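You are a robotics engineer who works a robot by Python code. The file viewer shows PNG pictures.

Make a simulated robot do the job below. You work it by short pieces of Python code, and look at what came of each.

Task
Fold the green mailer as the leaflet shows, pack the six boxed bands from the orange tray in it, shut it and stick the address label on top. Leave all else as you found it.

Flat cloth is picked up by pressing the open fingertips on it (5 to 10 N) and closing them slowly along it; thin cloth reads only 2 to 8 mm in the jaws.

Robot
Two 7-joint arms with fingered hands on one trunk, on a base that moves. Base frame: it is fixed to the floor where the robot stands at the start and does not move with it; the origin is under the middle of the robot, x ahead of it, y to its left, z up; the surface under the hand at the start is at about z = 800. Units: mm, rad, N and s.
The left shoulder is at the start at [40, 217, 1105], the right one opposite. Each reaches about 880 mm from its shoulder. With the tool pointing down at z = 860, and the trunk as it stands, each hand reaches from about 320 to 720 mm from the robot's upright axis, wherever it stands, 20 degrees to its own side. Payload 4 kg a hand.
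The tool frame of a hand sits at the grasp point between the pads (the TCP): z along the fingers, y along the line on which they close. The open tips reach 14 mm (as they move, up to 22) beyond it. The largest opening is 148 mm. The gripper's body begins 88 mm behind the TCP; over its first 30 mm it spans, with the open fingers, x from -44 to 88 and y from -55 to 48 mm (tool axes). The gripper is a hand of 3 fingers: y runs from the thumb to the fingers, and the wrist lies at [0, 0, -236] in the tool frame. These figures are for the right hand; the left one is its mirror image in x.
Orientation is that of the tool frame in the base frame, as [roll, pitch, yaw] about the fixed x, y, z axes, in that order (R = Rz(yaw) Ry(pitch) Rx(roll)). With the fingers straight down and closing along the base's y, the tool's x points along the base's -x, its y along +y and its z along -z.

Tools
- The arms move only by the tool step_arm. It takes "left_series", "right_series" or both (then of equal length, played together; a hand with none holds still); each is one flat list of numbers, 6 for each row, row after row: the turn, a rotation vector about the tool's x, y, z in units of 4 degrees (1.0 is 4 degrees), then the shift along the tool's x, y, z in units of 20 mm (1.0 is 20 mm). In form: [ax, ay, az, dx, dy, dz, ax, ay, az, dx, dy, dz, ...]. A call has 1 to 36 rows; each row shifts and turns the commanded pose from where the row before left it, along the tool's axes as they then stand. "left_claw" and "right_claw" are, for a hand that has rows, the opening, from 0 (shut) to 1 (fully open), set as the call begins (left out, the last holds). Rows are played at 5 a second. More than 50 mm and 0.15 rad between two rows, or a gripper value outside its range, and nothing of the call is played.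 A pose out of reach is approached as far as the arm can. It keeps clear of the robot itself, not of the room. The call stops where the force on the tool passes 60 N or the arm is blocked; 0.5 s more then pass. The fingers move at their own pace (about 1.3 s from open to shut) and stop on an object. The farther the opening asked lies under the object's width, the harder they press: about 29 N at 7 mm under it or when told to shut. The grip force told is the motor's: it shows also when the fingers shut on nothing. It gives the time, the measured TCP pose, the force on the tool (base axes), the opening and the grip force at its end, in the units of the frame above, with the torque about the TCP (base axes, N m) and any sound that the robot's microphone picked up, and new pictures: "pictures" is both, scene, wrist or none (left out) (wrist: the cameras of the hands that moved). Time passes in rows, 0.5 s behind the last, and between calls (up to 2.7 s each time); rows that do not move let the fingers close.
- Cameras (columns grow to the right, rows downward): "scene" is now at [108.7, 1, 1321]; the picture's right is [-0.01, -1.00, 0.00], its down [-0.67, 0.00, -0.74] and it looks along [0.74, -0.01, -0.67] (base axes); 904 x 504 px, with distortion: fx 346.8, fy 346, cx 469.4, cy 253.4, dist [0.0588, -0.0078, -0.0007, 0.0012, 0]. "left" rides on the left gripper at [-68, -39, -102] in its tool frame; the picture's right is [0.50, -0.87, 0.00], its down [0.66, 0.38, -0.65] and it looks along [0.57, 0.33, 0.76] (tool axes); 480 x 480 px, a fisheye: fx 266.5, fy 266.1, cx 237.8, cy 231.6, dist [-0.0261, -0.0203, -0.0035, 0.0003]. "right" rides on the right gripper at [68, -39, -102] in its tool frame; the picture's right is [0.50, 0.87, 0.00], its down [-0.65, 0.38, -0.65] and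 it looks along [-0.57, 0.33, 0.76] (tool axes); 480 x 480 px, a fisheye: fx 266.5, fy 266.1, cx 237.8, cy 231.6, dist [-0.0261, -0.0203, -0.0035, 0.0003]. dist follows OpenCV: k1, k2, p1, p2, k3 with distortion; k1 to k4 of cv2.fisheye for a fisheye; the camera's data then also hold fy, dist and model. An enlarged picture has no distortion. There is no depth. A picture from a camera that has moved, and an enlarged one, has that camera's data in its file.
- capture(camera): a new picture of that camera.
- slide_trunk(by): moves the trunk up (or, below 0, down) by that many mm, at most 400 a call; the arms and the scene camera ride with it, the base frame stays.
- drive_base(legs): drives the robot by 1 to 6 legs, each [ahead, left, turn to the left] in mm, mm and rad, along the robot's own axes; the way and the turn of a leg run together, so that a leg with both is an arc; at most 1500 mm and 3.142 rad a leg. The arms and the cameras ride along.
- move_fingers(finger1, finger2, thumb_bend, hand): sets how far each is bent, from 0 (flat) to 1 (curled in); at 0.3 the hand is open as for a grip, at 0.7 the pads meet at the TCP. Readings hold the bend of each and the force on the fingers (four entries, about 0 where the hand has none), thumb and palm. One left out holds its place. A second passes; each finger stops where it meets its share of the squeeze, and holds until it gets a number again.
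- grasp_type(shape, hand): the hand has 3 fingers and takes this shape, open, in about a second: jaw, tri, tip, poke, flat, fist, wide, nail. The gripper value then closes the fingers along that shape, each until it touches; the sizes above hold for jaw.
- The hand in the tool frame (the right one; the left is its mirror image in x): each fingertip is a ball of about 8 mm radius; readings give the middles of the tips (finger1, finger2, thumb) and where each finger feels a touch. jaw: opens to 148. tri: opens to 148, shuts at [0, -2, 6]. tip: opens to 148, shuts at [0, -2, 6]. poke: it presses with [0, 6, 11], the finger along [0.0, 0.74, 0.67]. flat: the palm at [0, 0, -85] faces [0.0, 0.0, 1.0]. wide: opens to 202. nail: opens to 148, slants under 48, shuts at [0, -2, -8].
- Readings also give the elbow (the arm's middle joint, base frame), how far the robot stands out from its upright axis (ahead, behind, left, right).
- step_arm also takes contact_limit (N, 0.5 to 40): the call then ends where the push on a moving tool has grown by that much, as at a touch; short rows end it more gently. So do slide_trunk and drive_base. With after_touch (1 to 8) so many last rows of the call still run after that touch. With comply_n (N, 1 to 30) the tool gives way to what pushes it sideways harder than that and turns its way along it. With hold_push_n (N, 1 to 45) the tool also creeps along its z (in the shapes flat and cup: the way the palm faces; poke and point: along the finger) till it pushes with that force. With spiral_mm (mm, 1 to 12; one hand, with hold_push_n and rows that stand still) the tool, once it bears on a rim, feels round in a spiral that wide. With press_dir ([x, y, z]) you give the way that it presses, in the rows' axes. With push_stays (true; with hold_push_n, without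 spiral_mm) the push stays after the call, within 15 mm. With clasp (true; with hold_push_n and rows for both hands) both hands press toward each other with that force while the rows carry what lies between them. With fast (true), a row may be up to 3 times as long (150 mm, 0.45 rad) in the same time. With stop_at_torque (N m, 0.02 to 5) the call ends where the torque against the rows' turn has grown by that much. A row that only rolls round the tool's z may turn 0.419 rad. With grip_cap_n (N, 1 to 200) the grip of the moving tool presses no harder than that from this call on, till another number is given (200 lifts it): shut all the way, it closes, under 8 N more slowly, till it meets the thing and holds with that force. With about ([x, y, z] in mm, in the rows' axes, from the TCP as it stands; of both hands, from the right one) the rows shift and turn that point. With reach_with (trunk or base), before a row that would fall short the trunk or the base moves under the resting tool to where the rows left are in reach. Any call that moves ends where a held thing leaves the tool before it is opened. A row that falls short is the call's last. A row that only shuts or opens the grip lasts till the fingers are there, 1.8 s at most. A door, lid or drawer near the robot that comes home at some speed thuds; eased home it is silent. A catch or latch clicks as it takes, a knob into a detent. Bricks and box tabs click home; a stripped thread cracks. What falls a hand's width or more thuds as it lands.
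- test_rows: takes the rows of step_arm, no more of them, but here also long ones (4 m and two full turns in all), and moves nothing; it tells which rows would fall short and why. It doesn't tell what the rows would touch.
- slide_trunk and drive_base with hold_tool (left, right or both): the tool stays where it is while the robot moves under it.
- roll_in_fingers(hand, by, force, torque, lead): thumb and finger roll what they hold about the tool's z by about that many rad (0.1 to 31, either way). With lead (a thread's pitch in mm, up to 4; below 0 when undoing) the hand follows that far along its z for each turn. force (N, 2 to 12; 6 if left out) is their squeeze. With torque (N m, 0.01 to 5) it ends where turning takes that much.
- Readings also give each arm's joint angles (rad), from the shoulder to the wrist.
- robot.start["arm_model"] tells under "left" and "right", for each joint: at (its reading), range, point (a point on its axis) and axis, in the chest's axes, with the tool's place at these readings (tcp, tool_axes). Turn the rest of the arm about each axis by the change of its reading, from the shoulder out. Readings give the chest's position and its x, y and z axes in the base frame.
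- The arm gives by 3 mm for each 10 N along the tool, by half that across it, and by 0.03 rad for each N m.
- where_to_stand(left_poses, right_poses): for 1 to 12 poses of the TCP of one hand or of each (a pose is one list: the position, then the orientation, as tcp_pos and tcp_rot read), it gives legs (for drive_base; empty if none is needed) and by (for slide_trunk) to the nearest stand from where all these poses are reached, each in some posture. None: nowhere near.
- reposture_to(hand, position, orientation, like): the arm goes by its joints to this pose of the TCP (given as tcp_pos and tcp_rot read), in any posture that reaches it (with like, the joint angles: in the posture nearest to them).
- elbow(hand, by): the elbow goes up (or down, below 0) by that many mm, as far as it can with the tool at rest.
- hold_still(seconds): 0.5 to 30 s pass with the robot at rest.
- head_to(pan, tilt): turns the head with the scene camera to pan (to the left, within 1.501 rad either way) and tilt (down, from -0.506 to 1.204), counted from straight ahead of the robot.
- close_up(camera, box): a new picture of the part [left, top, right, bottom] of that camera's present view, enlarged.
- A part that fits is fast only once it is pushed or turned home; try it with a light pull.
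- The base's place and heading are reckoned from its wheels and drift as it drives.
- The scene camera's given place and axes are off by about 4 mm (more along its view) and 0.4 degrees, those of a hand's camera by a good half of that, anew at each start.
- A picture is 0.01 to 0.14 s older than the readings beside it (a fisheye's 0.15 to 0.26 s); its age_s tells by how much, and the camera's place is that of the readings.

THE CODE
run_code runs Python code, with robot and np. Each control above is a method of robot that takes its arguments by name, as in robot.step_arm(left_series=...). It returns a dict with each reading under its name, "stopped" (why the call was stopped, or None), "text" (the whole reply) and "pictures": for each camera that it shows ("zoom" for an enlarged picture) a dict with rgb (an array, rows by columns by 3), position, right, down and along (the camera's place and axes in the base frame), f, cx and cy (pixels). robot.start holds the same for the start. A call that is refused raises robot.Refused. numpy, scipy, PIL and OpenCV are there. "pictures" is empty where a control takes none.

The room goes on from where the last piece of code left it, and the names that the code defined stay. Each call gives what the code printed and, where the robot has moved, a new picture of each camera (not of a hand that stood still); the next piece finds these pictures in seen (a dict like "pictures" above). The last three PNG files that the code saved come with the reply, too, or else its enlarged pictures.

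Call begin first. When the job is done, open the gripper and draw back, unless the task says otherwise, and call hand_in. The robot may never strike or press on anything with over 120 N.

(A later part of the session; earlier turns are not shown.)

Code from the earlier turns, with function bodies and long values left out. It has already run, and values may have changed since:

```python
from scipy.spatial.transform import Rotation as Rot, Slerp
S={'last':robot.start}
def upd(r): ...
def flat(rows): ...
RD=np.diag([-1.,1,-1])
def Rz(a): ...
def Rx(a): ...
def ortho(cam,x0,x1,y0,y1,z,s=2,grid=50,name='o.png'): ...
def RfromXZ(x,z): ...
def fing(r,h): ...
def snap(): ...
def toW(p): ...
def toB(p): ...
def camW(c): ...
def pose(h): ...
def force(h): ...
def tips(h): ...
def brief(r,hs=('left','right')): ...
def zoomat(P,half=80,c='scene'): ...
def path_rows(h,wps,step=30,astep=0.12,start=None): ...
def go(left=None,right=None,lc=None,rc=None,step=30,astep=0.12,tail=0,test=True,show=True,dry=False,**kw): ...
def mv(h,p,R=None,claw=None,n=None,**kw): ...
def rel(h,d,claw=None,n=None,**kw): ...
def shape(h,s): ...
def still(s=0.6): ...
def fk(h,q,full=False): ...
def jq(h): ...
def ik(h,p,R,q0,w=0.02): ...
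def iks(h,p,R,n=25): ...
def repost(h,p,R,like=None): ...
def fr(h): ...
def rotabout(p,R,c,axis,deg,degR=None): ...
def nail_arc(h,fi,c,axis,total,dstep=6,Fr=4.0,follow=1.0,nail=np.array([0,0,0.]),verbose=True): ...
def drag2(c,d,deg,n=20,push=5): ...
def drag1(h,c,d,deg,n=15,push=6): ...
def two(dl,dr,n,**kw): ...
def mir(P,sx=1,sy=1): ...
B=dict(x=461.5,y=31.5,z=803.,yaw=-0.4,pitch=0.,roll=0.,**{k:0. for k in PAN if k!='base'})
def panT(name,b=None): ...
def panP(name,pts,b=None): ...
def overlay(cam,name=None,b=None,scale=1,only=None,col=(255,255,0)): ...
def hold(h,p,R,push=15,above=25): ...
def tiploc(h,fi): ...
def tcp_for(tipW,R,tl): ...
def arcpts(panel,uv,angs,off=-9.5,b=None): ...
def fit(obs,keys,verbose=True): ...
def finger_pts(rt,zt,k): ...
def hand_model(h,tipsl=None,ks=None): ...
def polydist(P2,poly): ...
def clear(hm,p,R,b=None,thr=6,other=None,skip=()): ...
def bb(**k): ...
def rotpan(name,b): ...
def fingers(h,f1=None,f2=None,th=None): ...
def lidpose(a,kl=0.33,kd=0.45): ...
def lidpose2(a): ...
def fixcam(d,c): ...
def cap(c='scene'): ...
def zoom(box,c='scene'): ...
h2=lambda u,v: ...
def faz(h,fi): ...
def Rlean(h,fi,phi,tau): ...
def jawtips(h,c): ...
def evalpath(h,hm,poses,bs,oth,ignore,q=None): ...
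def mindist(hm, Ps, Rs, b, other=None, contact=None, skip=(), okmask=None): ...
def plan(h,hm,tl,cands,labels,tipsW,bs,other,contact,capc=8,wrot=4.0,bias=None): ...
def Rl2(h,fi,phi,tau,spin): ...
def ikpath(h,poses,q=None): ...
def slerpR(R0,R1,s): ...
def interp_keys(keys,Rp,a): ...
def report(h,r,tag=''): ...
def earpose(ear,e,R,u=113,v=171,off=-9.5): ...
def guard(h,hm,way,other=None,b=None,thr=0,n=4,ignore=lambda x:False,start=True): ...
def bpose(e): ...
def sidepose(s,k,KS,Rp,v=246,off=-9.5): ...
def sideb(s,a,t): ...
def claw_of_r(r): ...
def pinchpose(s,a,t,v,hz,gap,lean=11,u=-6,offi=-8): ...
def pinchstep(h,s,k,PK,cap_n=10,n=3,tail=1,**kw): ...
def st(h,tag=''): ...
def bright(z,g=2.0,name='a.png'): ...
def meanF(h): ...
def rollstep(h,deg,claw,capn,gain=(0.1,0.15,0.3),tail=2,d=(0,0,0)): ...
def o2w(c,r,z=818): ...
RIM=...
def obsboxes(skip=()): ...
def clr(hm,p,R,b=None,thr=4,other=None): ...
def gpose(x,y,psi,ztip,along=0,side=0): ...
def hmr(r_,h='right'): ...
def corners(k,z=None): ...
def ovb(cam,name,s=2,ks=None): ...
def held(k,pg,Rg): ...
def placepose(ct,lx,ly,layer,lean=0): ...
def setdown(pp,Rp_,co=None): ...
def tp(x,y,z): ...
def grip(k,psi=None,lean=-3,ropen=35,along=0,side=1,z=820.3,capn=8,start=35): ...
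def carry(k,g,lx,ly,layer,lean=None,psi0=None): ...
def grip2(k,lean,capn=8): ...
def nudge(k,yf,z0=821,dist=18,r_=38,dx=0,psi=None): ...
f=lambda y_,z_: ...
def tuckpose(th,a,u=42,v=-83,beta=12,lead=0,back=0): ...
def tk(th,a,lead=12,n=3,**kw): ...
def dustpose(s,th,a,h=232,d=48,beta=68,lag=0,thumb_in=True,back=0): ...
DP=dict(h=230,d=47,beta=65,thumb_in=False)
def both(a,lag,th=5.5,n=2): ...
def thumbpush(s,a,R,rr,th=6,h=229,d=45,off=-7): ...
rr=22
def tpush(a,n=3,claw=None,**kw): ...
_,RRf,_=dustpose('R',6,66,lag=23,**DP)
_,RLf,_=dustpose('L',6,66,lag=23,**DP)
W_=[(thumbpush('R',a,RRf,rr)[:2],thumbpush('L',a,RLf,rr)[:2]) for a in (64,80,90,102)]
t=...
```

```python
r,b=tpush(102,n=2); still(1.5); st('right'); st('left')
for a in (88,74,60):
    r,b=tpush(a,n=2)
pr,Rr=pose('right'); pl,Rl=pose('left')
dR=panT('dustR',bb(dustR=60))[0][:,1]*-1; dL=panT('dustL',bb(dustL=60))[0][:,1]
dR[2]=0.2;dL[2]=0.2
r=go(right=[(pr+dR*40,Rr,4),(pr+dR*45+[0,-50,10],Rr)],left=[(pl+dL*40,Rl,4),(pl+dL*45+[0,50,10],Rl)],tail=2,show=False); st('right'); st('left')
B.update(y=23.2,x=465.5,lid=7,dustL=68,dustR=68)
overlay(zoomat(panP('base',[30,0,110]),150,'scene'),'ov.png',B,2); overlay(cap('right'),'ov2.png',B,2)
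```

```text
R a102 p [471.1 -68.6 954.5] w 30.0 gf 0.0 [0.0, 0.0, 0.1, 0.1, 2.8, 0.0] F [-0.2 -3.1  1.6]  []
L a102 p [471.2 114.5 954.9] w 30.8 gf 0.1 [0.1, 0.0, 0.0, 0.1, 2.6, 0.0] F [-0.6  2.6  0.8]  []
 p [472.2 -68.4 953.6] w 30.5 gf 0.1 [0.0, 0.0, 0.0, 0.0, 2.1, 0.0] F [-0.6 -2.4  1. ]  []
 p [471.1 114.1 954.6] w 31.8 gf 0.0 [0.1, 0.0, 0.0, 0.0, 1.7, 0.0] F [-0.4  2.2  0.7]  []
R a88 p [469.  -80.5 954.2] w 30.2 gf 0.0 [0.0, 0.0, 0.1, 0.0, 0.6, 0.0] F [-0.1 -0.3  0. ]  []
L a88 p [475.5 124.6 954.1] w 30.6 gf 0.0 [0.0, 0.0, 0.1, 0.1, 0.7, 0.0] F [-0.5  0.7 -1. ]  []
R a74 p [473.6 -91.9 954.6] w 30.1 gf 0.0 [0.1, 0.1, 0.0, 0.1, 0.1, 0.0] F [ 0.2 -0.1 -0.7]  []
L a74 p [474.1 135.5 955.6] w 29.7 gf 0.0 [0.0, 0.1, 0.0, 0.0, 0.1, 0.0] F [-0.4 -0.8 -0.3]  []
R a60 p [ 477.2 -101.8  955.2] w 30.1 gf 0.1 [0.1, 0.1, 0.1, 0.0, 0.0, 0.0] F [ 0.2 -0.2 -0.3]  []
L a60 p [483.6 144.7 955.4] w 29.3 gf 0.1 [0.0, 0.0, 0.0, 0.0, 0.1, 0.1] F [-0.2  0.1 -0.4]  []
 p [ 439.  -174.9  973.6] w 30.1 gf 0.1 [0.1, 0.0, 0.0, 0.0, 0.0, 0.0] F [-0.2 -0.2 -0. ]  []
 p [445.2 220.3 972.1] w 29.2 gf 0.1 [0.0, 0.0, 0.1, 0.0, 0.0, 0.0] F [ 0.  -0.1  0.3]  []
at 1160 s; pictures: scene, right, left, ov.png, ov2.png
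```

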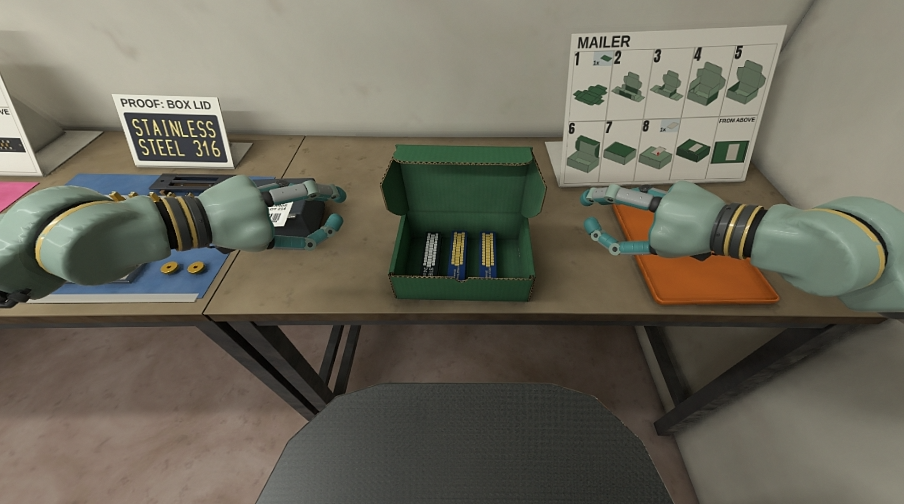

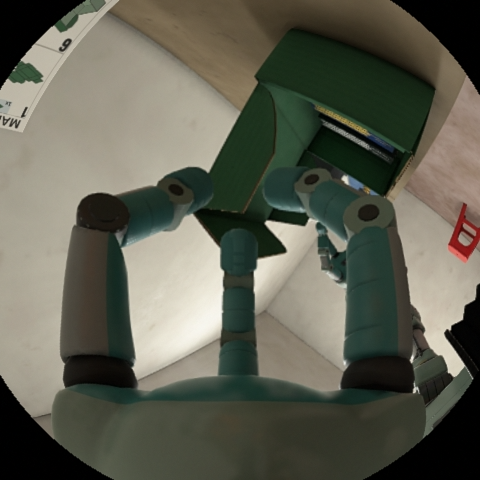

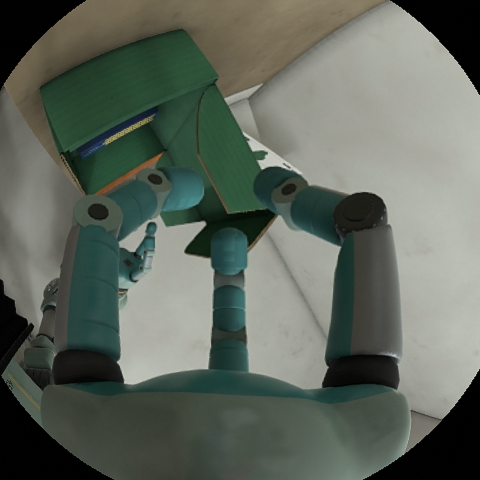

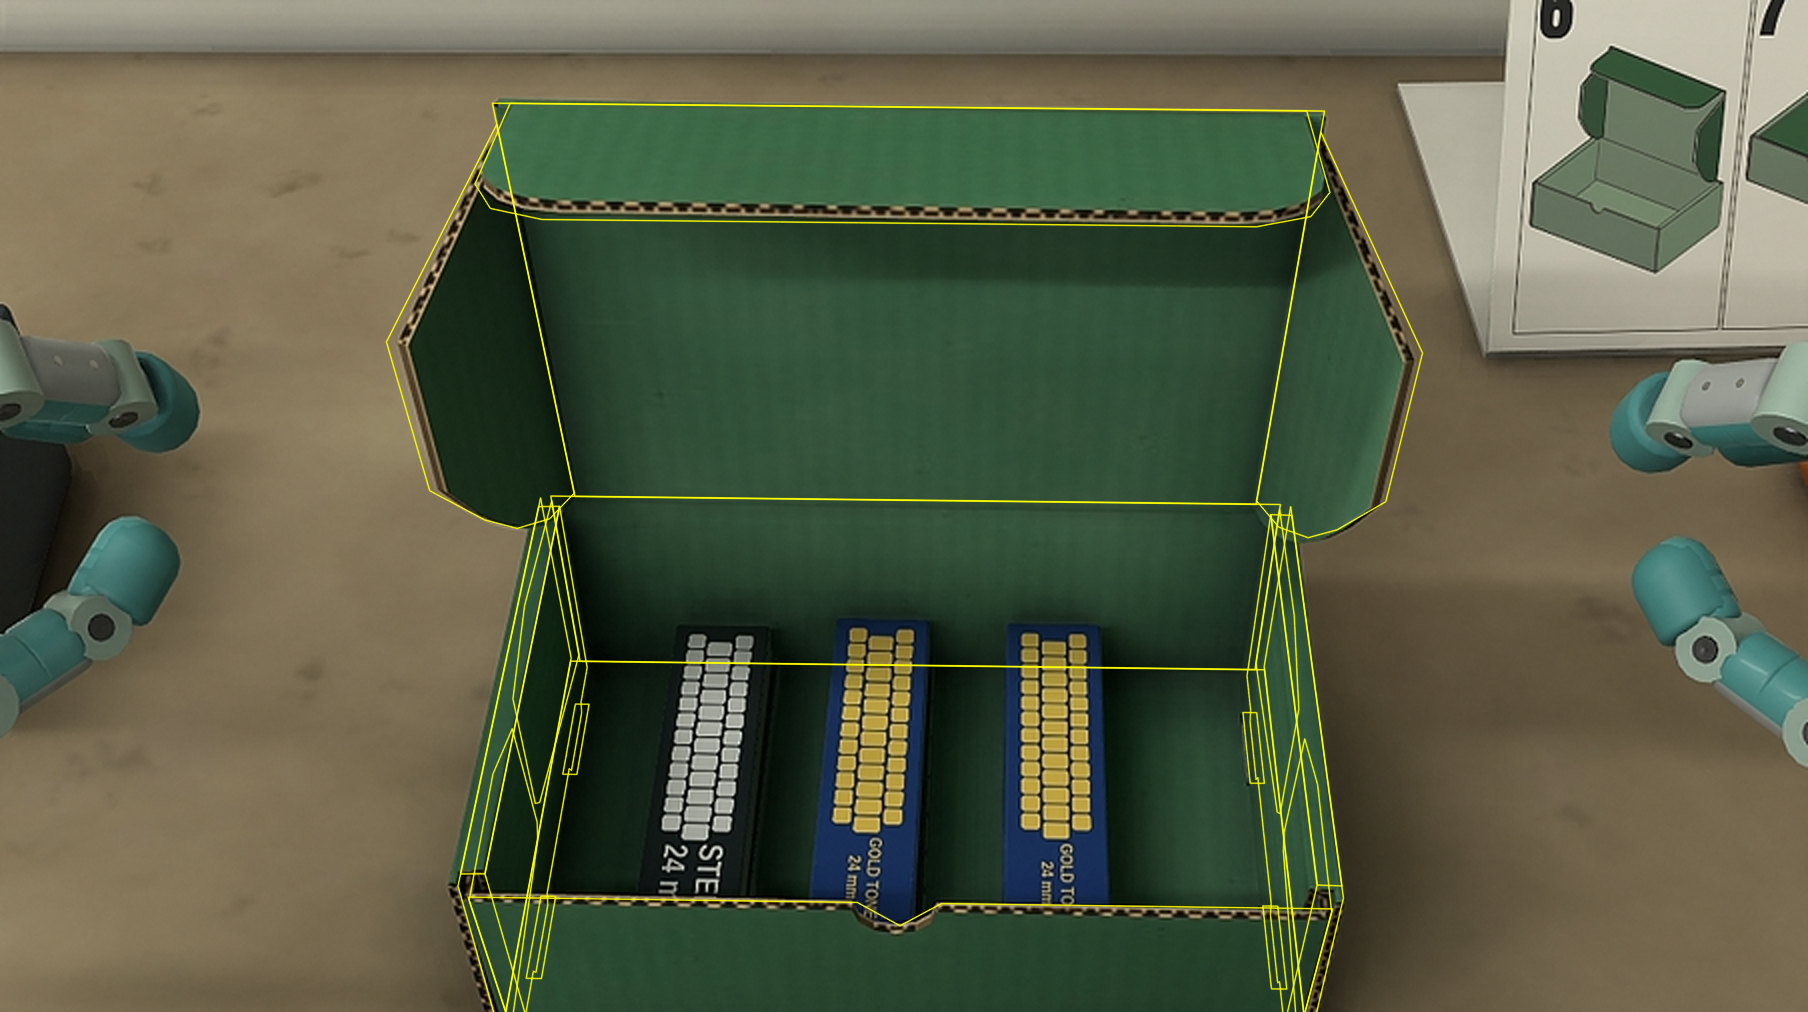

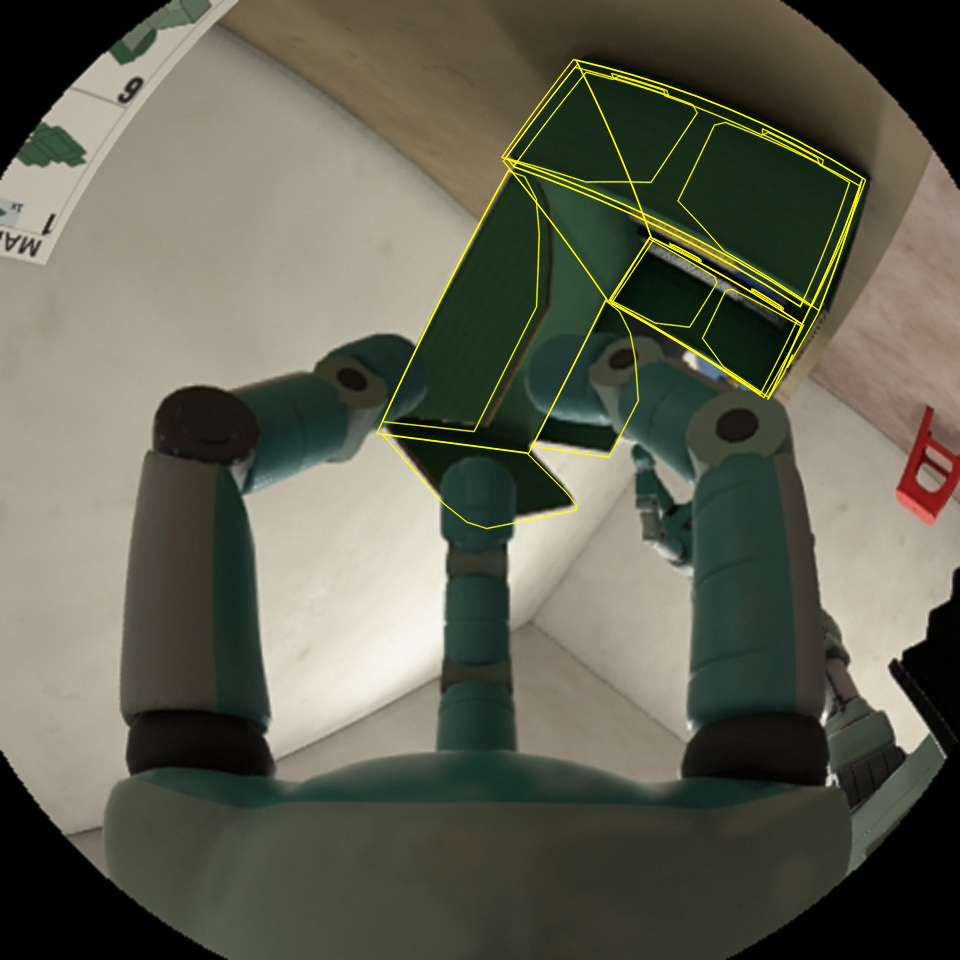

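```python
B.update(dustL=71,dustR=71,tuck=74)
def vpose(s,th,a=98,lam=20,gam=20,rr=35,hU=280,gap=0,out=0):
    sy=1 if s=='L' else -1; hn='left' if s=='L' else 'right'
    b=bb(lid=th,dustL=a,dustR=a); Rk,t=panT('lid',b); hh,yy,nn=Rk.T
    g=np.radians(gam); z=-sy*yy*np.cos(g)+nn*np.sin(g); y=-nn*np.cos(g)-sy*yy*np.sin(g)
    R=Rot.from_rotvec(-yy*np.radians(lam)).as_matrix()@np.stack([np.cross(y,z),y,z],1)
    T=np.array([[0.866*rr,0.5*rr,6],[-0.866*rr,0.5*rr,6],[0,-rr,6]])@R.T@Rk   # lid axes, rel TCP
    iu=np.argmax(T[:2,0]); pl=np.zeros(3); pl[0]=hU-T[iu,0]; pl[2]=-8.5-gap-T[iu,2]
    d=pl[2]+T[2,2]
    pl[1]=sy*(104.5+d/np.tan(np.radians(a))+10.5/np.sin(np.radians(a))+out)-T[2,1]
    return Rk@pl+t,R,b,(pl+T).round(1)
for th in (7,20,35,50,60,65):
    p,R,b,T=vpose('R',th,lam=22-th*0.15); print(th,p.round(0),(p-236*R[:,2]).round(0),T.tolist(),clr(hmr(35),p,R,b,thr=8))
print(jq('right'),jq('left'))
pR,RR,_,_=vpose('R',7,lam=21,gap=6,out=60); pL,RL,_,_=vpose('L',7,lam=21,gap=6,out=60)
mR=Rx(70)@RD; mL=Rx(-70)@Rz(180)@RD
wayR=[(np.array([470,-200,1000.]),slerpR(pose('right')[1],mR,0.6)),(np.array([500,-195,1010.]),mR),(pR,RR)]
wayL=[(np.array([470,245,1000.]),slerpR(pose('left')[1],mL,0.6)),(np.array([500,240,1010.]),mL),(pL,RL)]
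guard('right',hmr(35),wayR,thr=5,ignore=lambda x:x[0] in RIM); guard('left',hmr(35,'left'),wayL,thr=5)
go(right=wayR,left=wayL,dry=True)
```

```text
7 [537. -83. 975.] [ 605. -306. 1011.] [[280.0, -93.4, -8.5], [223.4, -93.4, -30.2], [234.1, -111.3, 26.7]] [('lid', 'f0d', -2), ('dustR', 'f2d', -1), ('lid', 'f0m', 4), ('tuck', 'f0d', 4), ('dustR', 'f0d', 4), ('tuck', 'f0m', 5), ('dustR', 'f0m', 7)]
20 [513. -82. 971.] [ 574. -305. 1020.] [[280.0, -93.2, -8.5], [222.7, -93.2, -28.2], [235.3, -111.1, 28.3]] [('lid', 'f0d', -2), ('dustR', 'f2d', -1), ('lid', 'f0m', 4), ('tuck', 'f0d', 4), ('dustR', 'f0d', 5), ('tuck', 'f0m', 6), ('dustR', 'f0m', 7)]
35 [488. -82. 960.] [ 536. -304. 1022.] [[280.0, -92.9, -8.5], [222.0, -92.9, -26.0], [236.8, -110.9, 30.0]] [('lid', 'f0d', -2), ('dustR', 'f2d', -1), ('lid', 'f0m', 5), ('tuck', 'f0d', 5), ('dustR', 'f0d', 5), ('tuck', 'f0m', 6), ('dustR', 'f0m', 7)]
50 [466. -81. 943.] [ 500. -303. 1015.] [[280.0, -92.7, -8.5], [221.3, -92.7, -23.7], [238.3, -110.7, 31.7]] [('lid', 'f0d', -2), ('dustR', 'f2d', -1), ('lid', 'f0m', 5), ('tuck', 'f0d', 5), ('dustR', 'f0d', 5), ('tuck', 'f0m', 7)]
60 [455. -81. 929.] [ 477. -303. 1005.] [[280.0, -92.5, -8.5], [220.9, -92.5, -22.1], [239.4, -110.5, 32.8]] [('lid', 'f0d', -2), ('dustR', 'f2d', -1), ('lid', 'f0m', 5), ('tuck', 'f0d', 5), ('dustR', 'f0d', 5), ('tuck', 'f0m', 7)]
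65 [450. -81. 921.] [ 467. -303.  999.] [[280.0, -92.5, -8.5], [220.8, -92.5, -21.4], [239.9, -110.4, 33.3]] [('lid', 'f0d', -2), ('dustR', 'f2d', -1), ('stR', 'f2d', 0), ('outR', 'f2d', 1), ('inR', 'f2d', 3), ('outR', 'f2m', 4), ('stR', 'f2m', 4), ('tuck', 'f0d', 5), ('lid', 'f0m', 6), ('dustR', 'f0d', 6), ('tuck', 'f0m', 7), ('feR', 'f2d', 7)]
[ 0.56  1.16 -0.51  2.34 -2.23  0.81  1.56] [ 1.06  1.33 -1.16  2.27 -2.08  0.46  1.66]
left hand would fall short: row 23 (row 23: the arm is stretched; short by 7.0 mm and 0.105 rad; no clear posture reaches the last pose from here; it does with the base 100.0 mm ahead and 0.0 to the left; it does with the tool turned by [0.419, -0.227, 0.209] rad about the base axes; with reach_with the robot looks for a place from which the rows are in reach)
left fingertips at the last pose, as now bent (base frame): [[659.0, 89.0, 998.0], [676.0, 88.0, 963.0], [640.0, 104.0, 966.0]]
right fingertips at the last pose, as now bent (base frame): [[621.0, -217.0, 997.0], [638.0, -219.0, 963.0], [600.0, -226.0, 965.0]]
at 1160 s; pictures: scene
```

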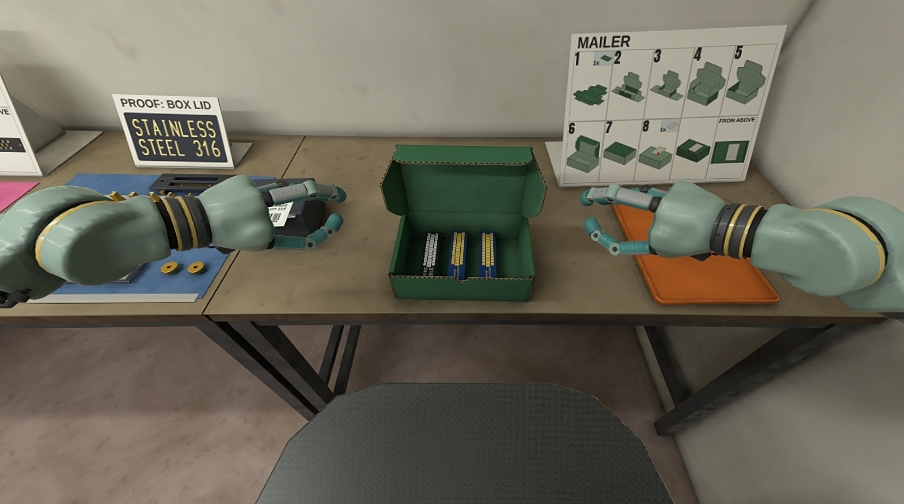

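```python
r=go(right=[(np.array([420,-200,1000.]),slerpR(pose('right')[1],mR,0.6))],left=[(np.array([420,245,1000.]),slerpR(pose('left')[1],mL,0.6))],show=False)
r=upd(robot.drive_base(legs=[[65,0,0]])); print(r['stopped'],[l for l in r['text'].split('\n') if 'stands out' in l or 'robot x' in l or 'elbow' in l])
VP=dict(rr=32,gam=22)
pR,RR,_,_=vpose('R',7,lam=22,gap=6,out=60,**VP); pL,RL,_,_=vpose('L',7,lam=22,gap=6,out=60,**VP)
wayR=[(np.array([500,-195,1010.]),mR),(pR,RR)]
wayL=[(np.array([500,240,1010.]),mL),(pL,RL)]
guard('right',hmr(32),wayR,thr=5,ignore=lambda x:x[0] in RIM); guard('left',hmr(32,'left'),wayL,thr=5)
seq=[(7,22),(20,19),(35,15),(50,11),(62,8)]
go(right=wayR+[vpose('R',t_,lam=l,**VP)[:2] for t_,l in seq],left=wayL+[vpose('L',t_,lam=l,**VP)[:2] for t_,l in seq],dry=True)
r=go(right=wayR,left=wayL,lc=claw_of_r(32),rc=claw_of_r(32),tail=3); print(jq('right'),jq('left'),[l for l in r['text'].split('\n') if 'stands out' in l or 'elbow' in l])
overlay(cap('right'),'ov.png',B,2); overlay(cap('left'),'ov2.png',B,2); overlay(zoomat(panP('base',[30,0,110]),150,'scene'),'ov3.png',B,2)
```

```text
None ['left_elbow: [339.7, 527.4, 1079.5]', 'right_elbow: [238.2, -571.7, 1006.7]', 'robot x, y, heading: [120.9, -12.2, -0.106]', 'stands out: [497.0, 276.0, 632.0, 621.0]']
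every row is in reach
left fingertips at the last pose, as now bent (base frame): [[547.0, 44.0, 941.0], [582.0, 40.0, 926.0], [555.0, 56.0, 903.0]]
right fingertips at the last pose, as now bent (base frame): [[523.0, -144.0, 940.0], [558.0, -148.0, 926.0], [528.0, -157.0, 904.0]]
t 1168.0 stopped: None
  L p [547.8 188.8 978.3] z [-0.34 -0.92 -0.17] y [ 0.82 -0.38  0.43] F [0.4 0.1 0.1] w 48.7 gf 0.0 ff [0.0, 0.0, 0.1, 0.0, 0.0, 0.0]
  R p [ 543.  -145.8  978.9] z [-0.32  0.93 -0.17] y [0.83 0.36 0.43] F [-1.1 -0.7  0.4] w 49.8 gf 0.1 ff [0.1, 0.1, 0.0, 0.0, 0.0, 0.0]
[ 1.15  0.68 -0.94  1.08 -1.3   2.04  2.13] [ 1.38  0.7  -1.46  0.96 -0.98  2.04  1.9 ] ['left_elbow: [495.4, 382.4, 1051.5]', 'right_elbow: [389.6, -473.6, 1000.1]', 'stands out: [677.0, 276.0, 496.0, 505.0]']
at 1168 s; pictures: scene, right, left, ov.png, ov2.png, ov3.png
```

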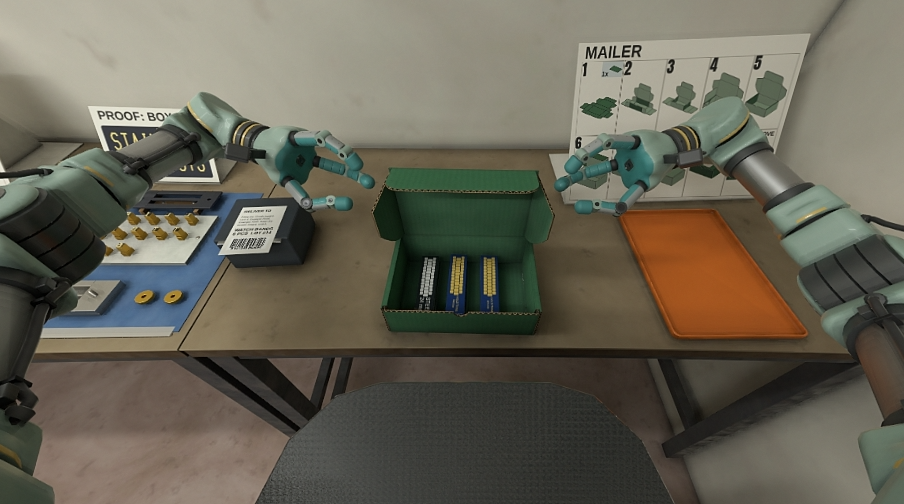

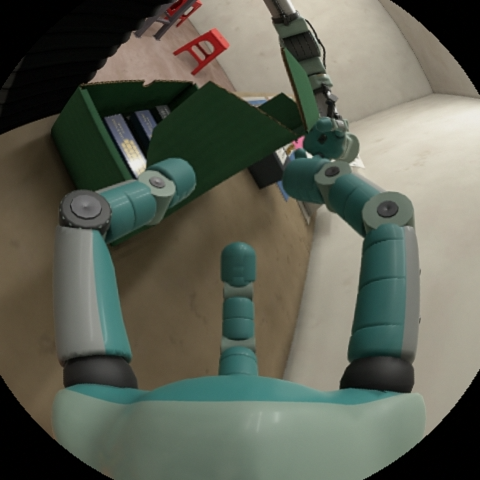

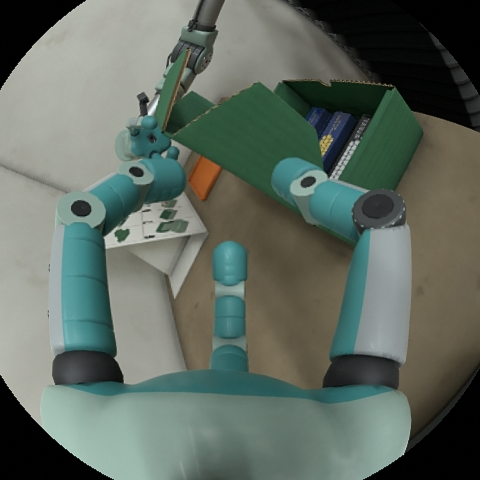

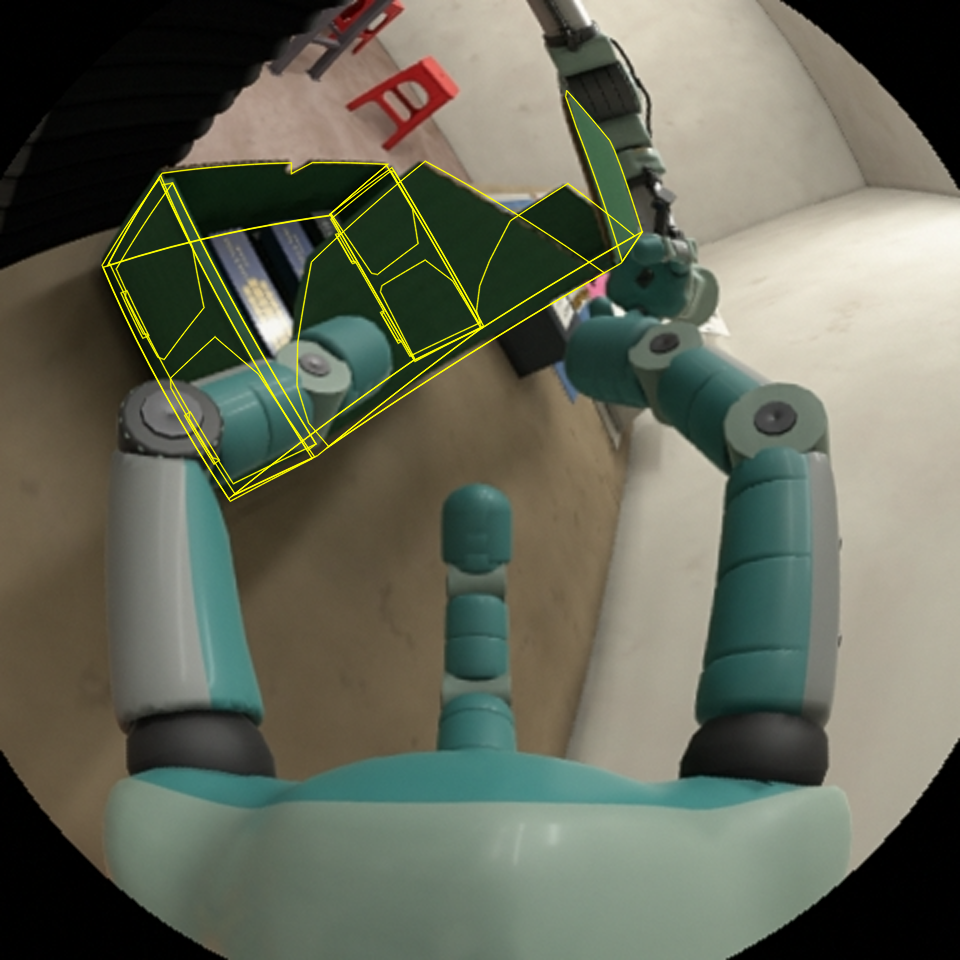

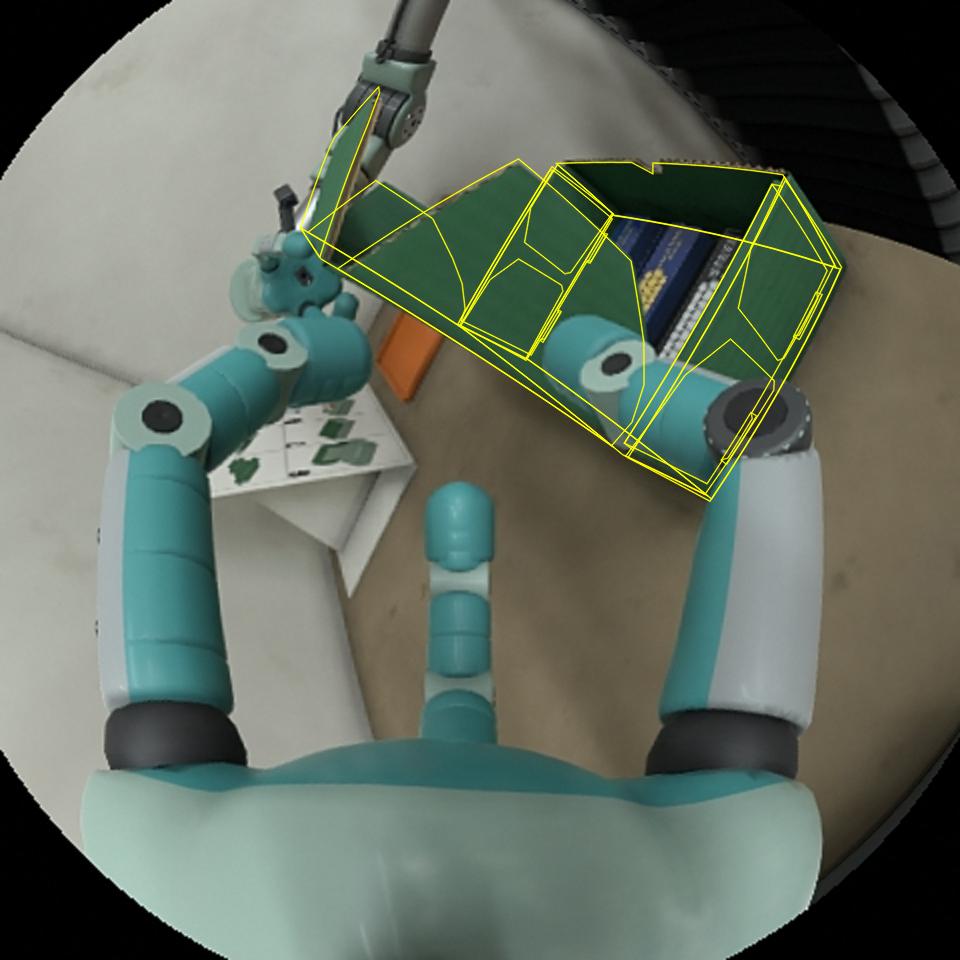

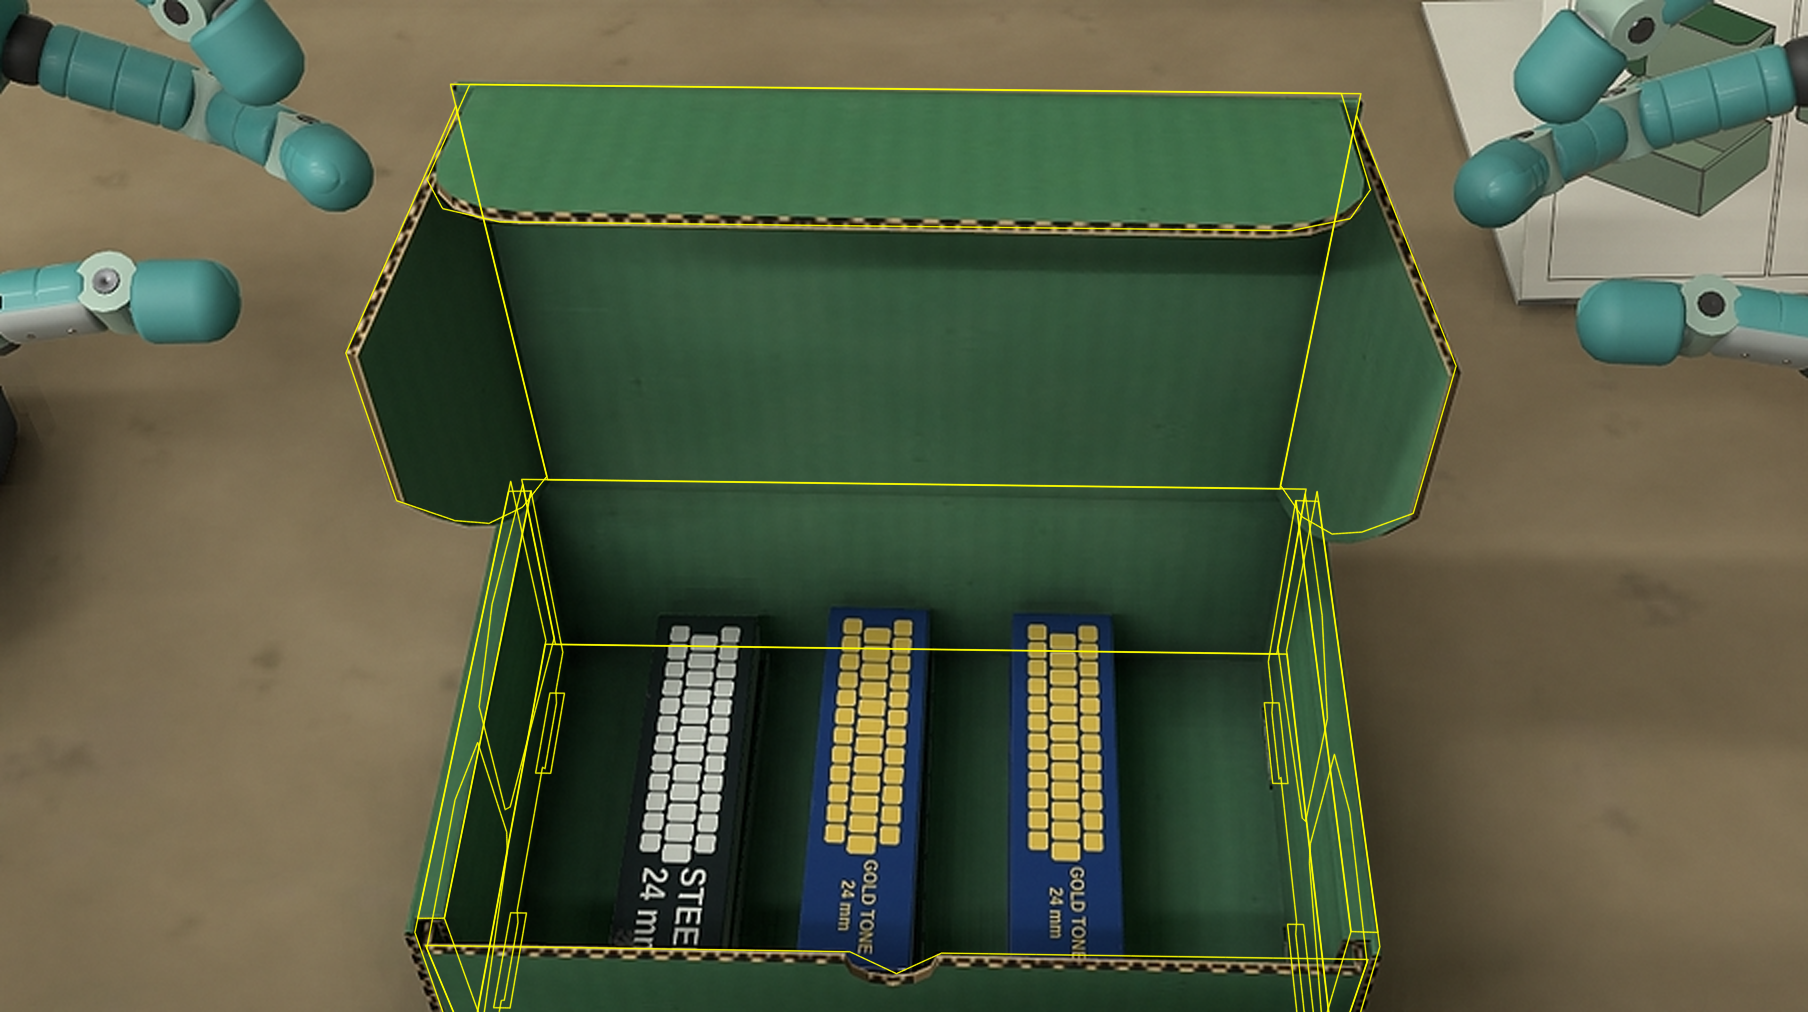

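```python
B.update(x=464.7)
def vstep(th,lam,n=3,tail=0,**kw):
    k=dict(VP);k.update(kw)
    pr,Rr,b,T=vpose('R',th,lam=lam,**k); pl,Rl,_,_=vpose('L',th,lam=lam,**k)
    r=go(right=[(pr,Rr,n)],left=[(pl,Rl,n)],tail=tail,show=False); st('right','R th%d'%th); st('left','L th%d'%th)
    return r,b,max(np.linalg.norm(force('right')),np.linalg.norm(force('left')))
r,b,fm=vstep(7,20,gap=4,out=22,n=3)
r,b,fm=vstep(8,20,gap=1,out=10,n=3)
r,b,fm=vstep(10,19,gap=0,out=3,n=2,tail=1)
print(r.get('right_touch'),r.get('left_touch'))
overlay(zoomat(panP('base',[30,0,110]),150,'scene'),'ov3.png',bb(lid=10,dustL=92,dustR=92),2)
```

```text
R th7 p [ 539.2 -107.8  977.4] w 49.8 gf 0.0 [0.1, 0.0, 0.0, 0.1, 0.0, 0.1] F [0.  0.9 0.7]  []
L th7 p [544.1 149.6 979.1] w 48.7 gf 0.1 [0.0, 0.1, 0.0, 0.0, 0.0, 0.0] F [-0.3 -0.8  0.1]  []
R th8 p [534.7 -91.8 979.2] w 50.0 gf 0.0 [0.0, 0.0, 0.0, 0.0, 0.9, 0.1] F [-0.2  0.2 -0.2]  []
L th8 p [537.5 137.2 977.4] w 48.8 gf 0.0 [0.5, 0.0, 0.1, 0.1, 0.1, 0.0] F [ 0.7 -0.1 -0.5]  []
R th10 p [529.8 -86.  976.6] w 49.0 gf 0.0 [0.0, 0.2, 0.0, 0.1, 1.8, 0.1] F [ 0.5 -1.3  0.3]  []
L th10 p [532.8 130.9 976.6] w 50.5 gf 0.0 [0.4, 0.0, 0.1, 0.0, 1.3, 0.0] F [0.  0.9 0.3]  []
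[None, None, [-3.3, -32.6, 14.3]] [[-30.2, 10.9, 12.4], None, [-4.5, -34.0, 13.5]]
at 1172 s; pictures: scene, right, left, ov3.png
```

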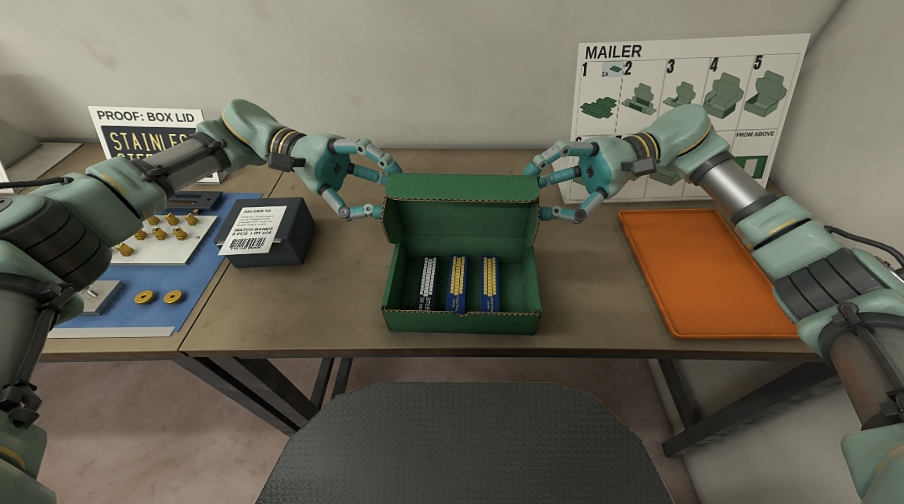

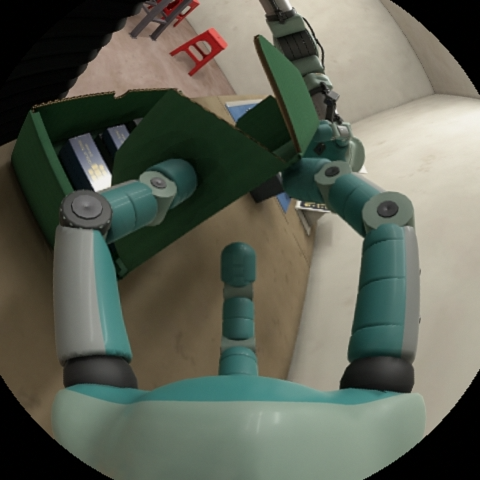

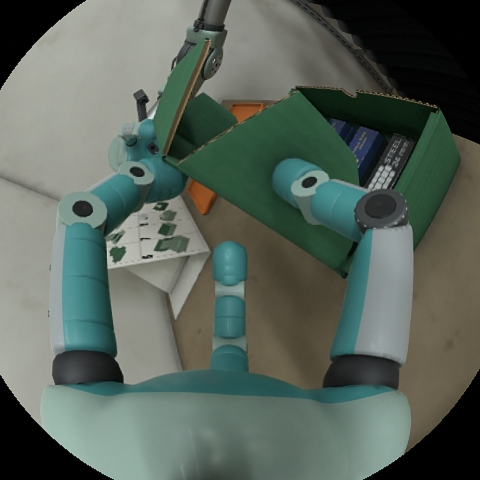

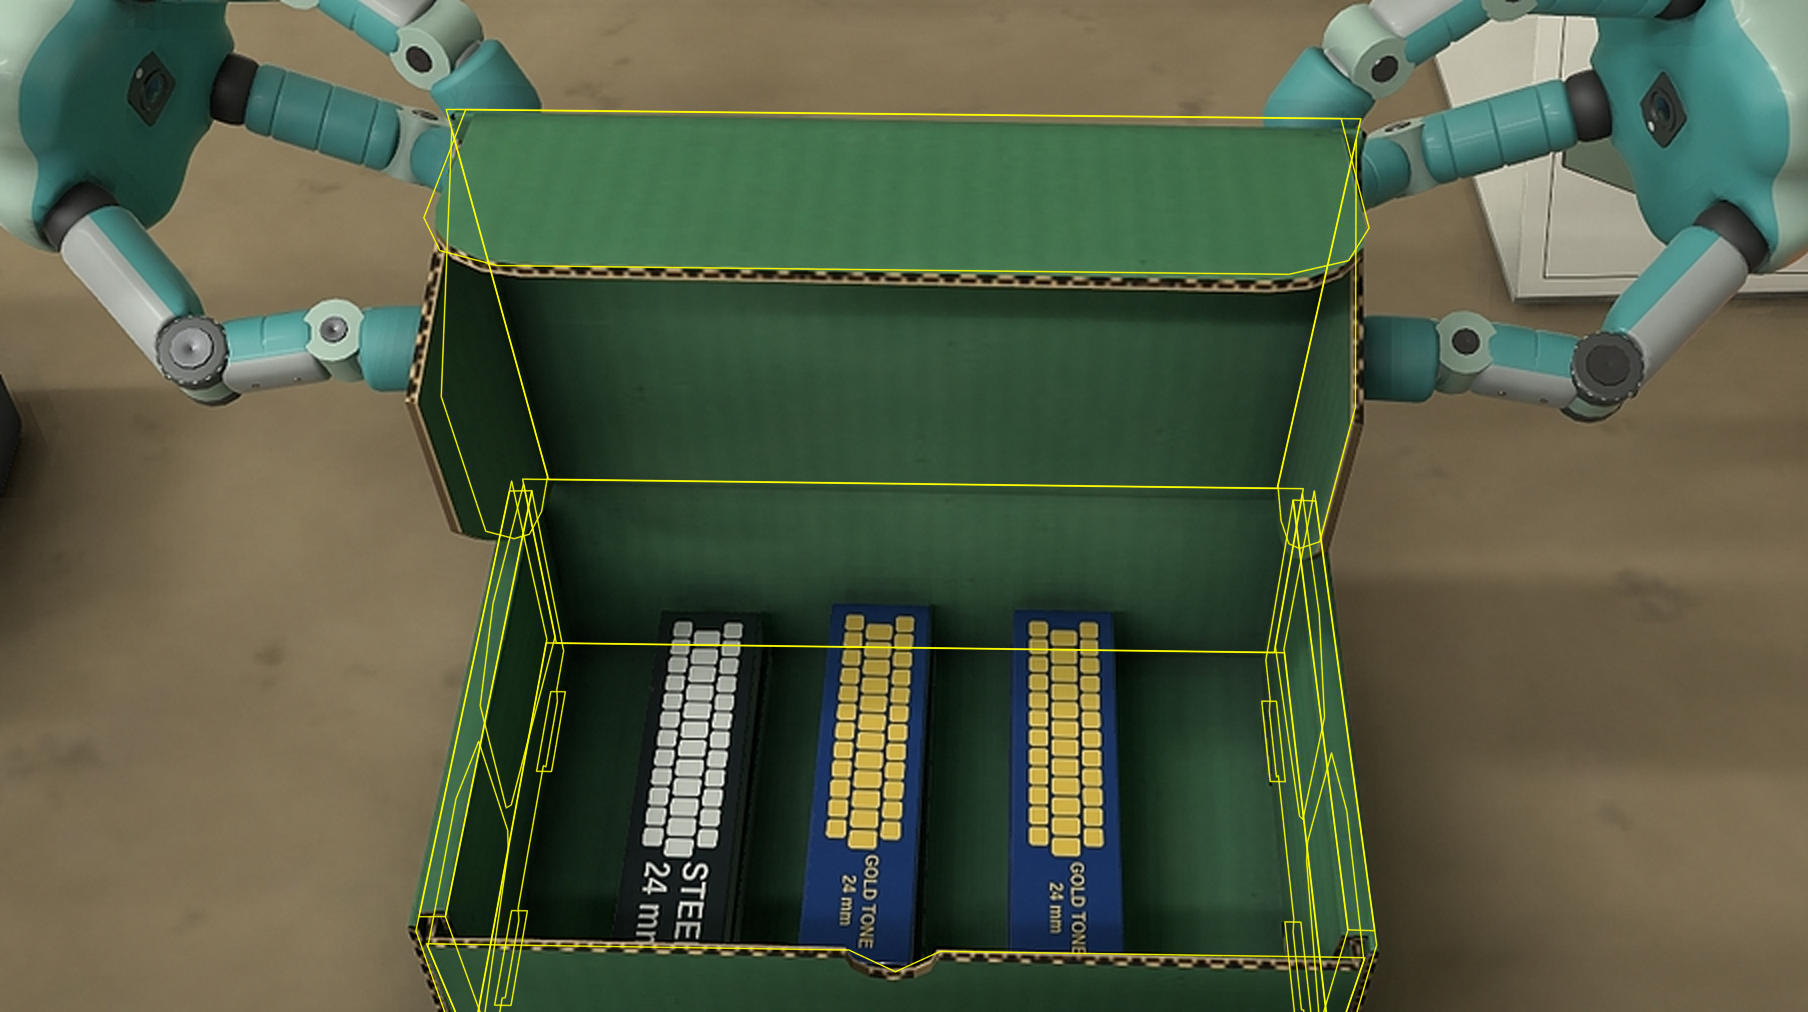

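```python
OUT={'R':0.5,'L':-2.0}
def vstep(th,lam,n=3,tail=0,out=0,**kw):
    k=dict(VP);k.update(kw)
    pr,Rr,b,T=vpose('R',th,lam=lam,out=OUT['R']+out,**k); pl,Rl,_,_=vpose('L',th,lam=lam,out=OUT['L']+out,**k)
    r=go(right=[(pr,Rr,n)],left=[(pl,Rl,n)],tail=tail,show=False); st('right','R th%d'%th); st('left','L th%d'%th)
    return r,b,max(np.linalg.norm(force('right')),np.linalg.norm(force('left')))
r,b,fm=vstep(12,18,n=2)
overlay(zoomat(panP('base',[30,0,110]),150,'scene'),'ov2.png',bb(lid=12,dustL=96,dustR=96),1)
for th,lam in [(22,16),(33,14)]:
    r,b,fm=vstep(th,lam,n=3)
    if fm>8: break
overlay(zoomat(panP('base',[30,0,110]),150,'scene'),'ov3.png',bb(lid=th,dustL=96,dustR=96),2)
```

```text
R th12 p [525.  -82.3 977.8] w 49.9 gf 0.0 [0.1, 0.0, 0.0, 0.0, 2.1, 0.0] F [ 1.1 -2.1 -0.5]  []
L th12 p [530.9 124.  977.1] w 46.8 gf 0.1 [0.4, 0.1, 0.1, 0.0, 2.4, 0.0] F [ 1.1  2.2 -0.8]  []
R th22 p [508.2 -82.6 974.3] w 51.1 gf 0.1 [0.0, 0.0, 0.0, 0.0, 1.3, 0.0] F [-0.3 -2.4  0.8]  []
L th22 p [510.3 125.9 972.9] w 50.1 gf 0.0 [1.2, 0.0, 0.1, 0.0, 1.4, 0.0] F [ 2.1  2.3 -0.1]  []
R th33 p [488.1 -83.5 962.7] w 49.1 gf 0.1 [0.0, 0.0, 0.0, 0.0, 1.7, 0.0] F [ 0.7 -1.6  0.3]  []
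L th33 p [491.2 126.7 966.3] w 49.1 gf 0.0 [1.0, 0.0, 0.0, 0.0, 1.4, 0.0] F [0.8 2.1 0.6]  []
at 1175 s; pictures: scene, right, left, ov2.png, ov3.png
```

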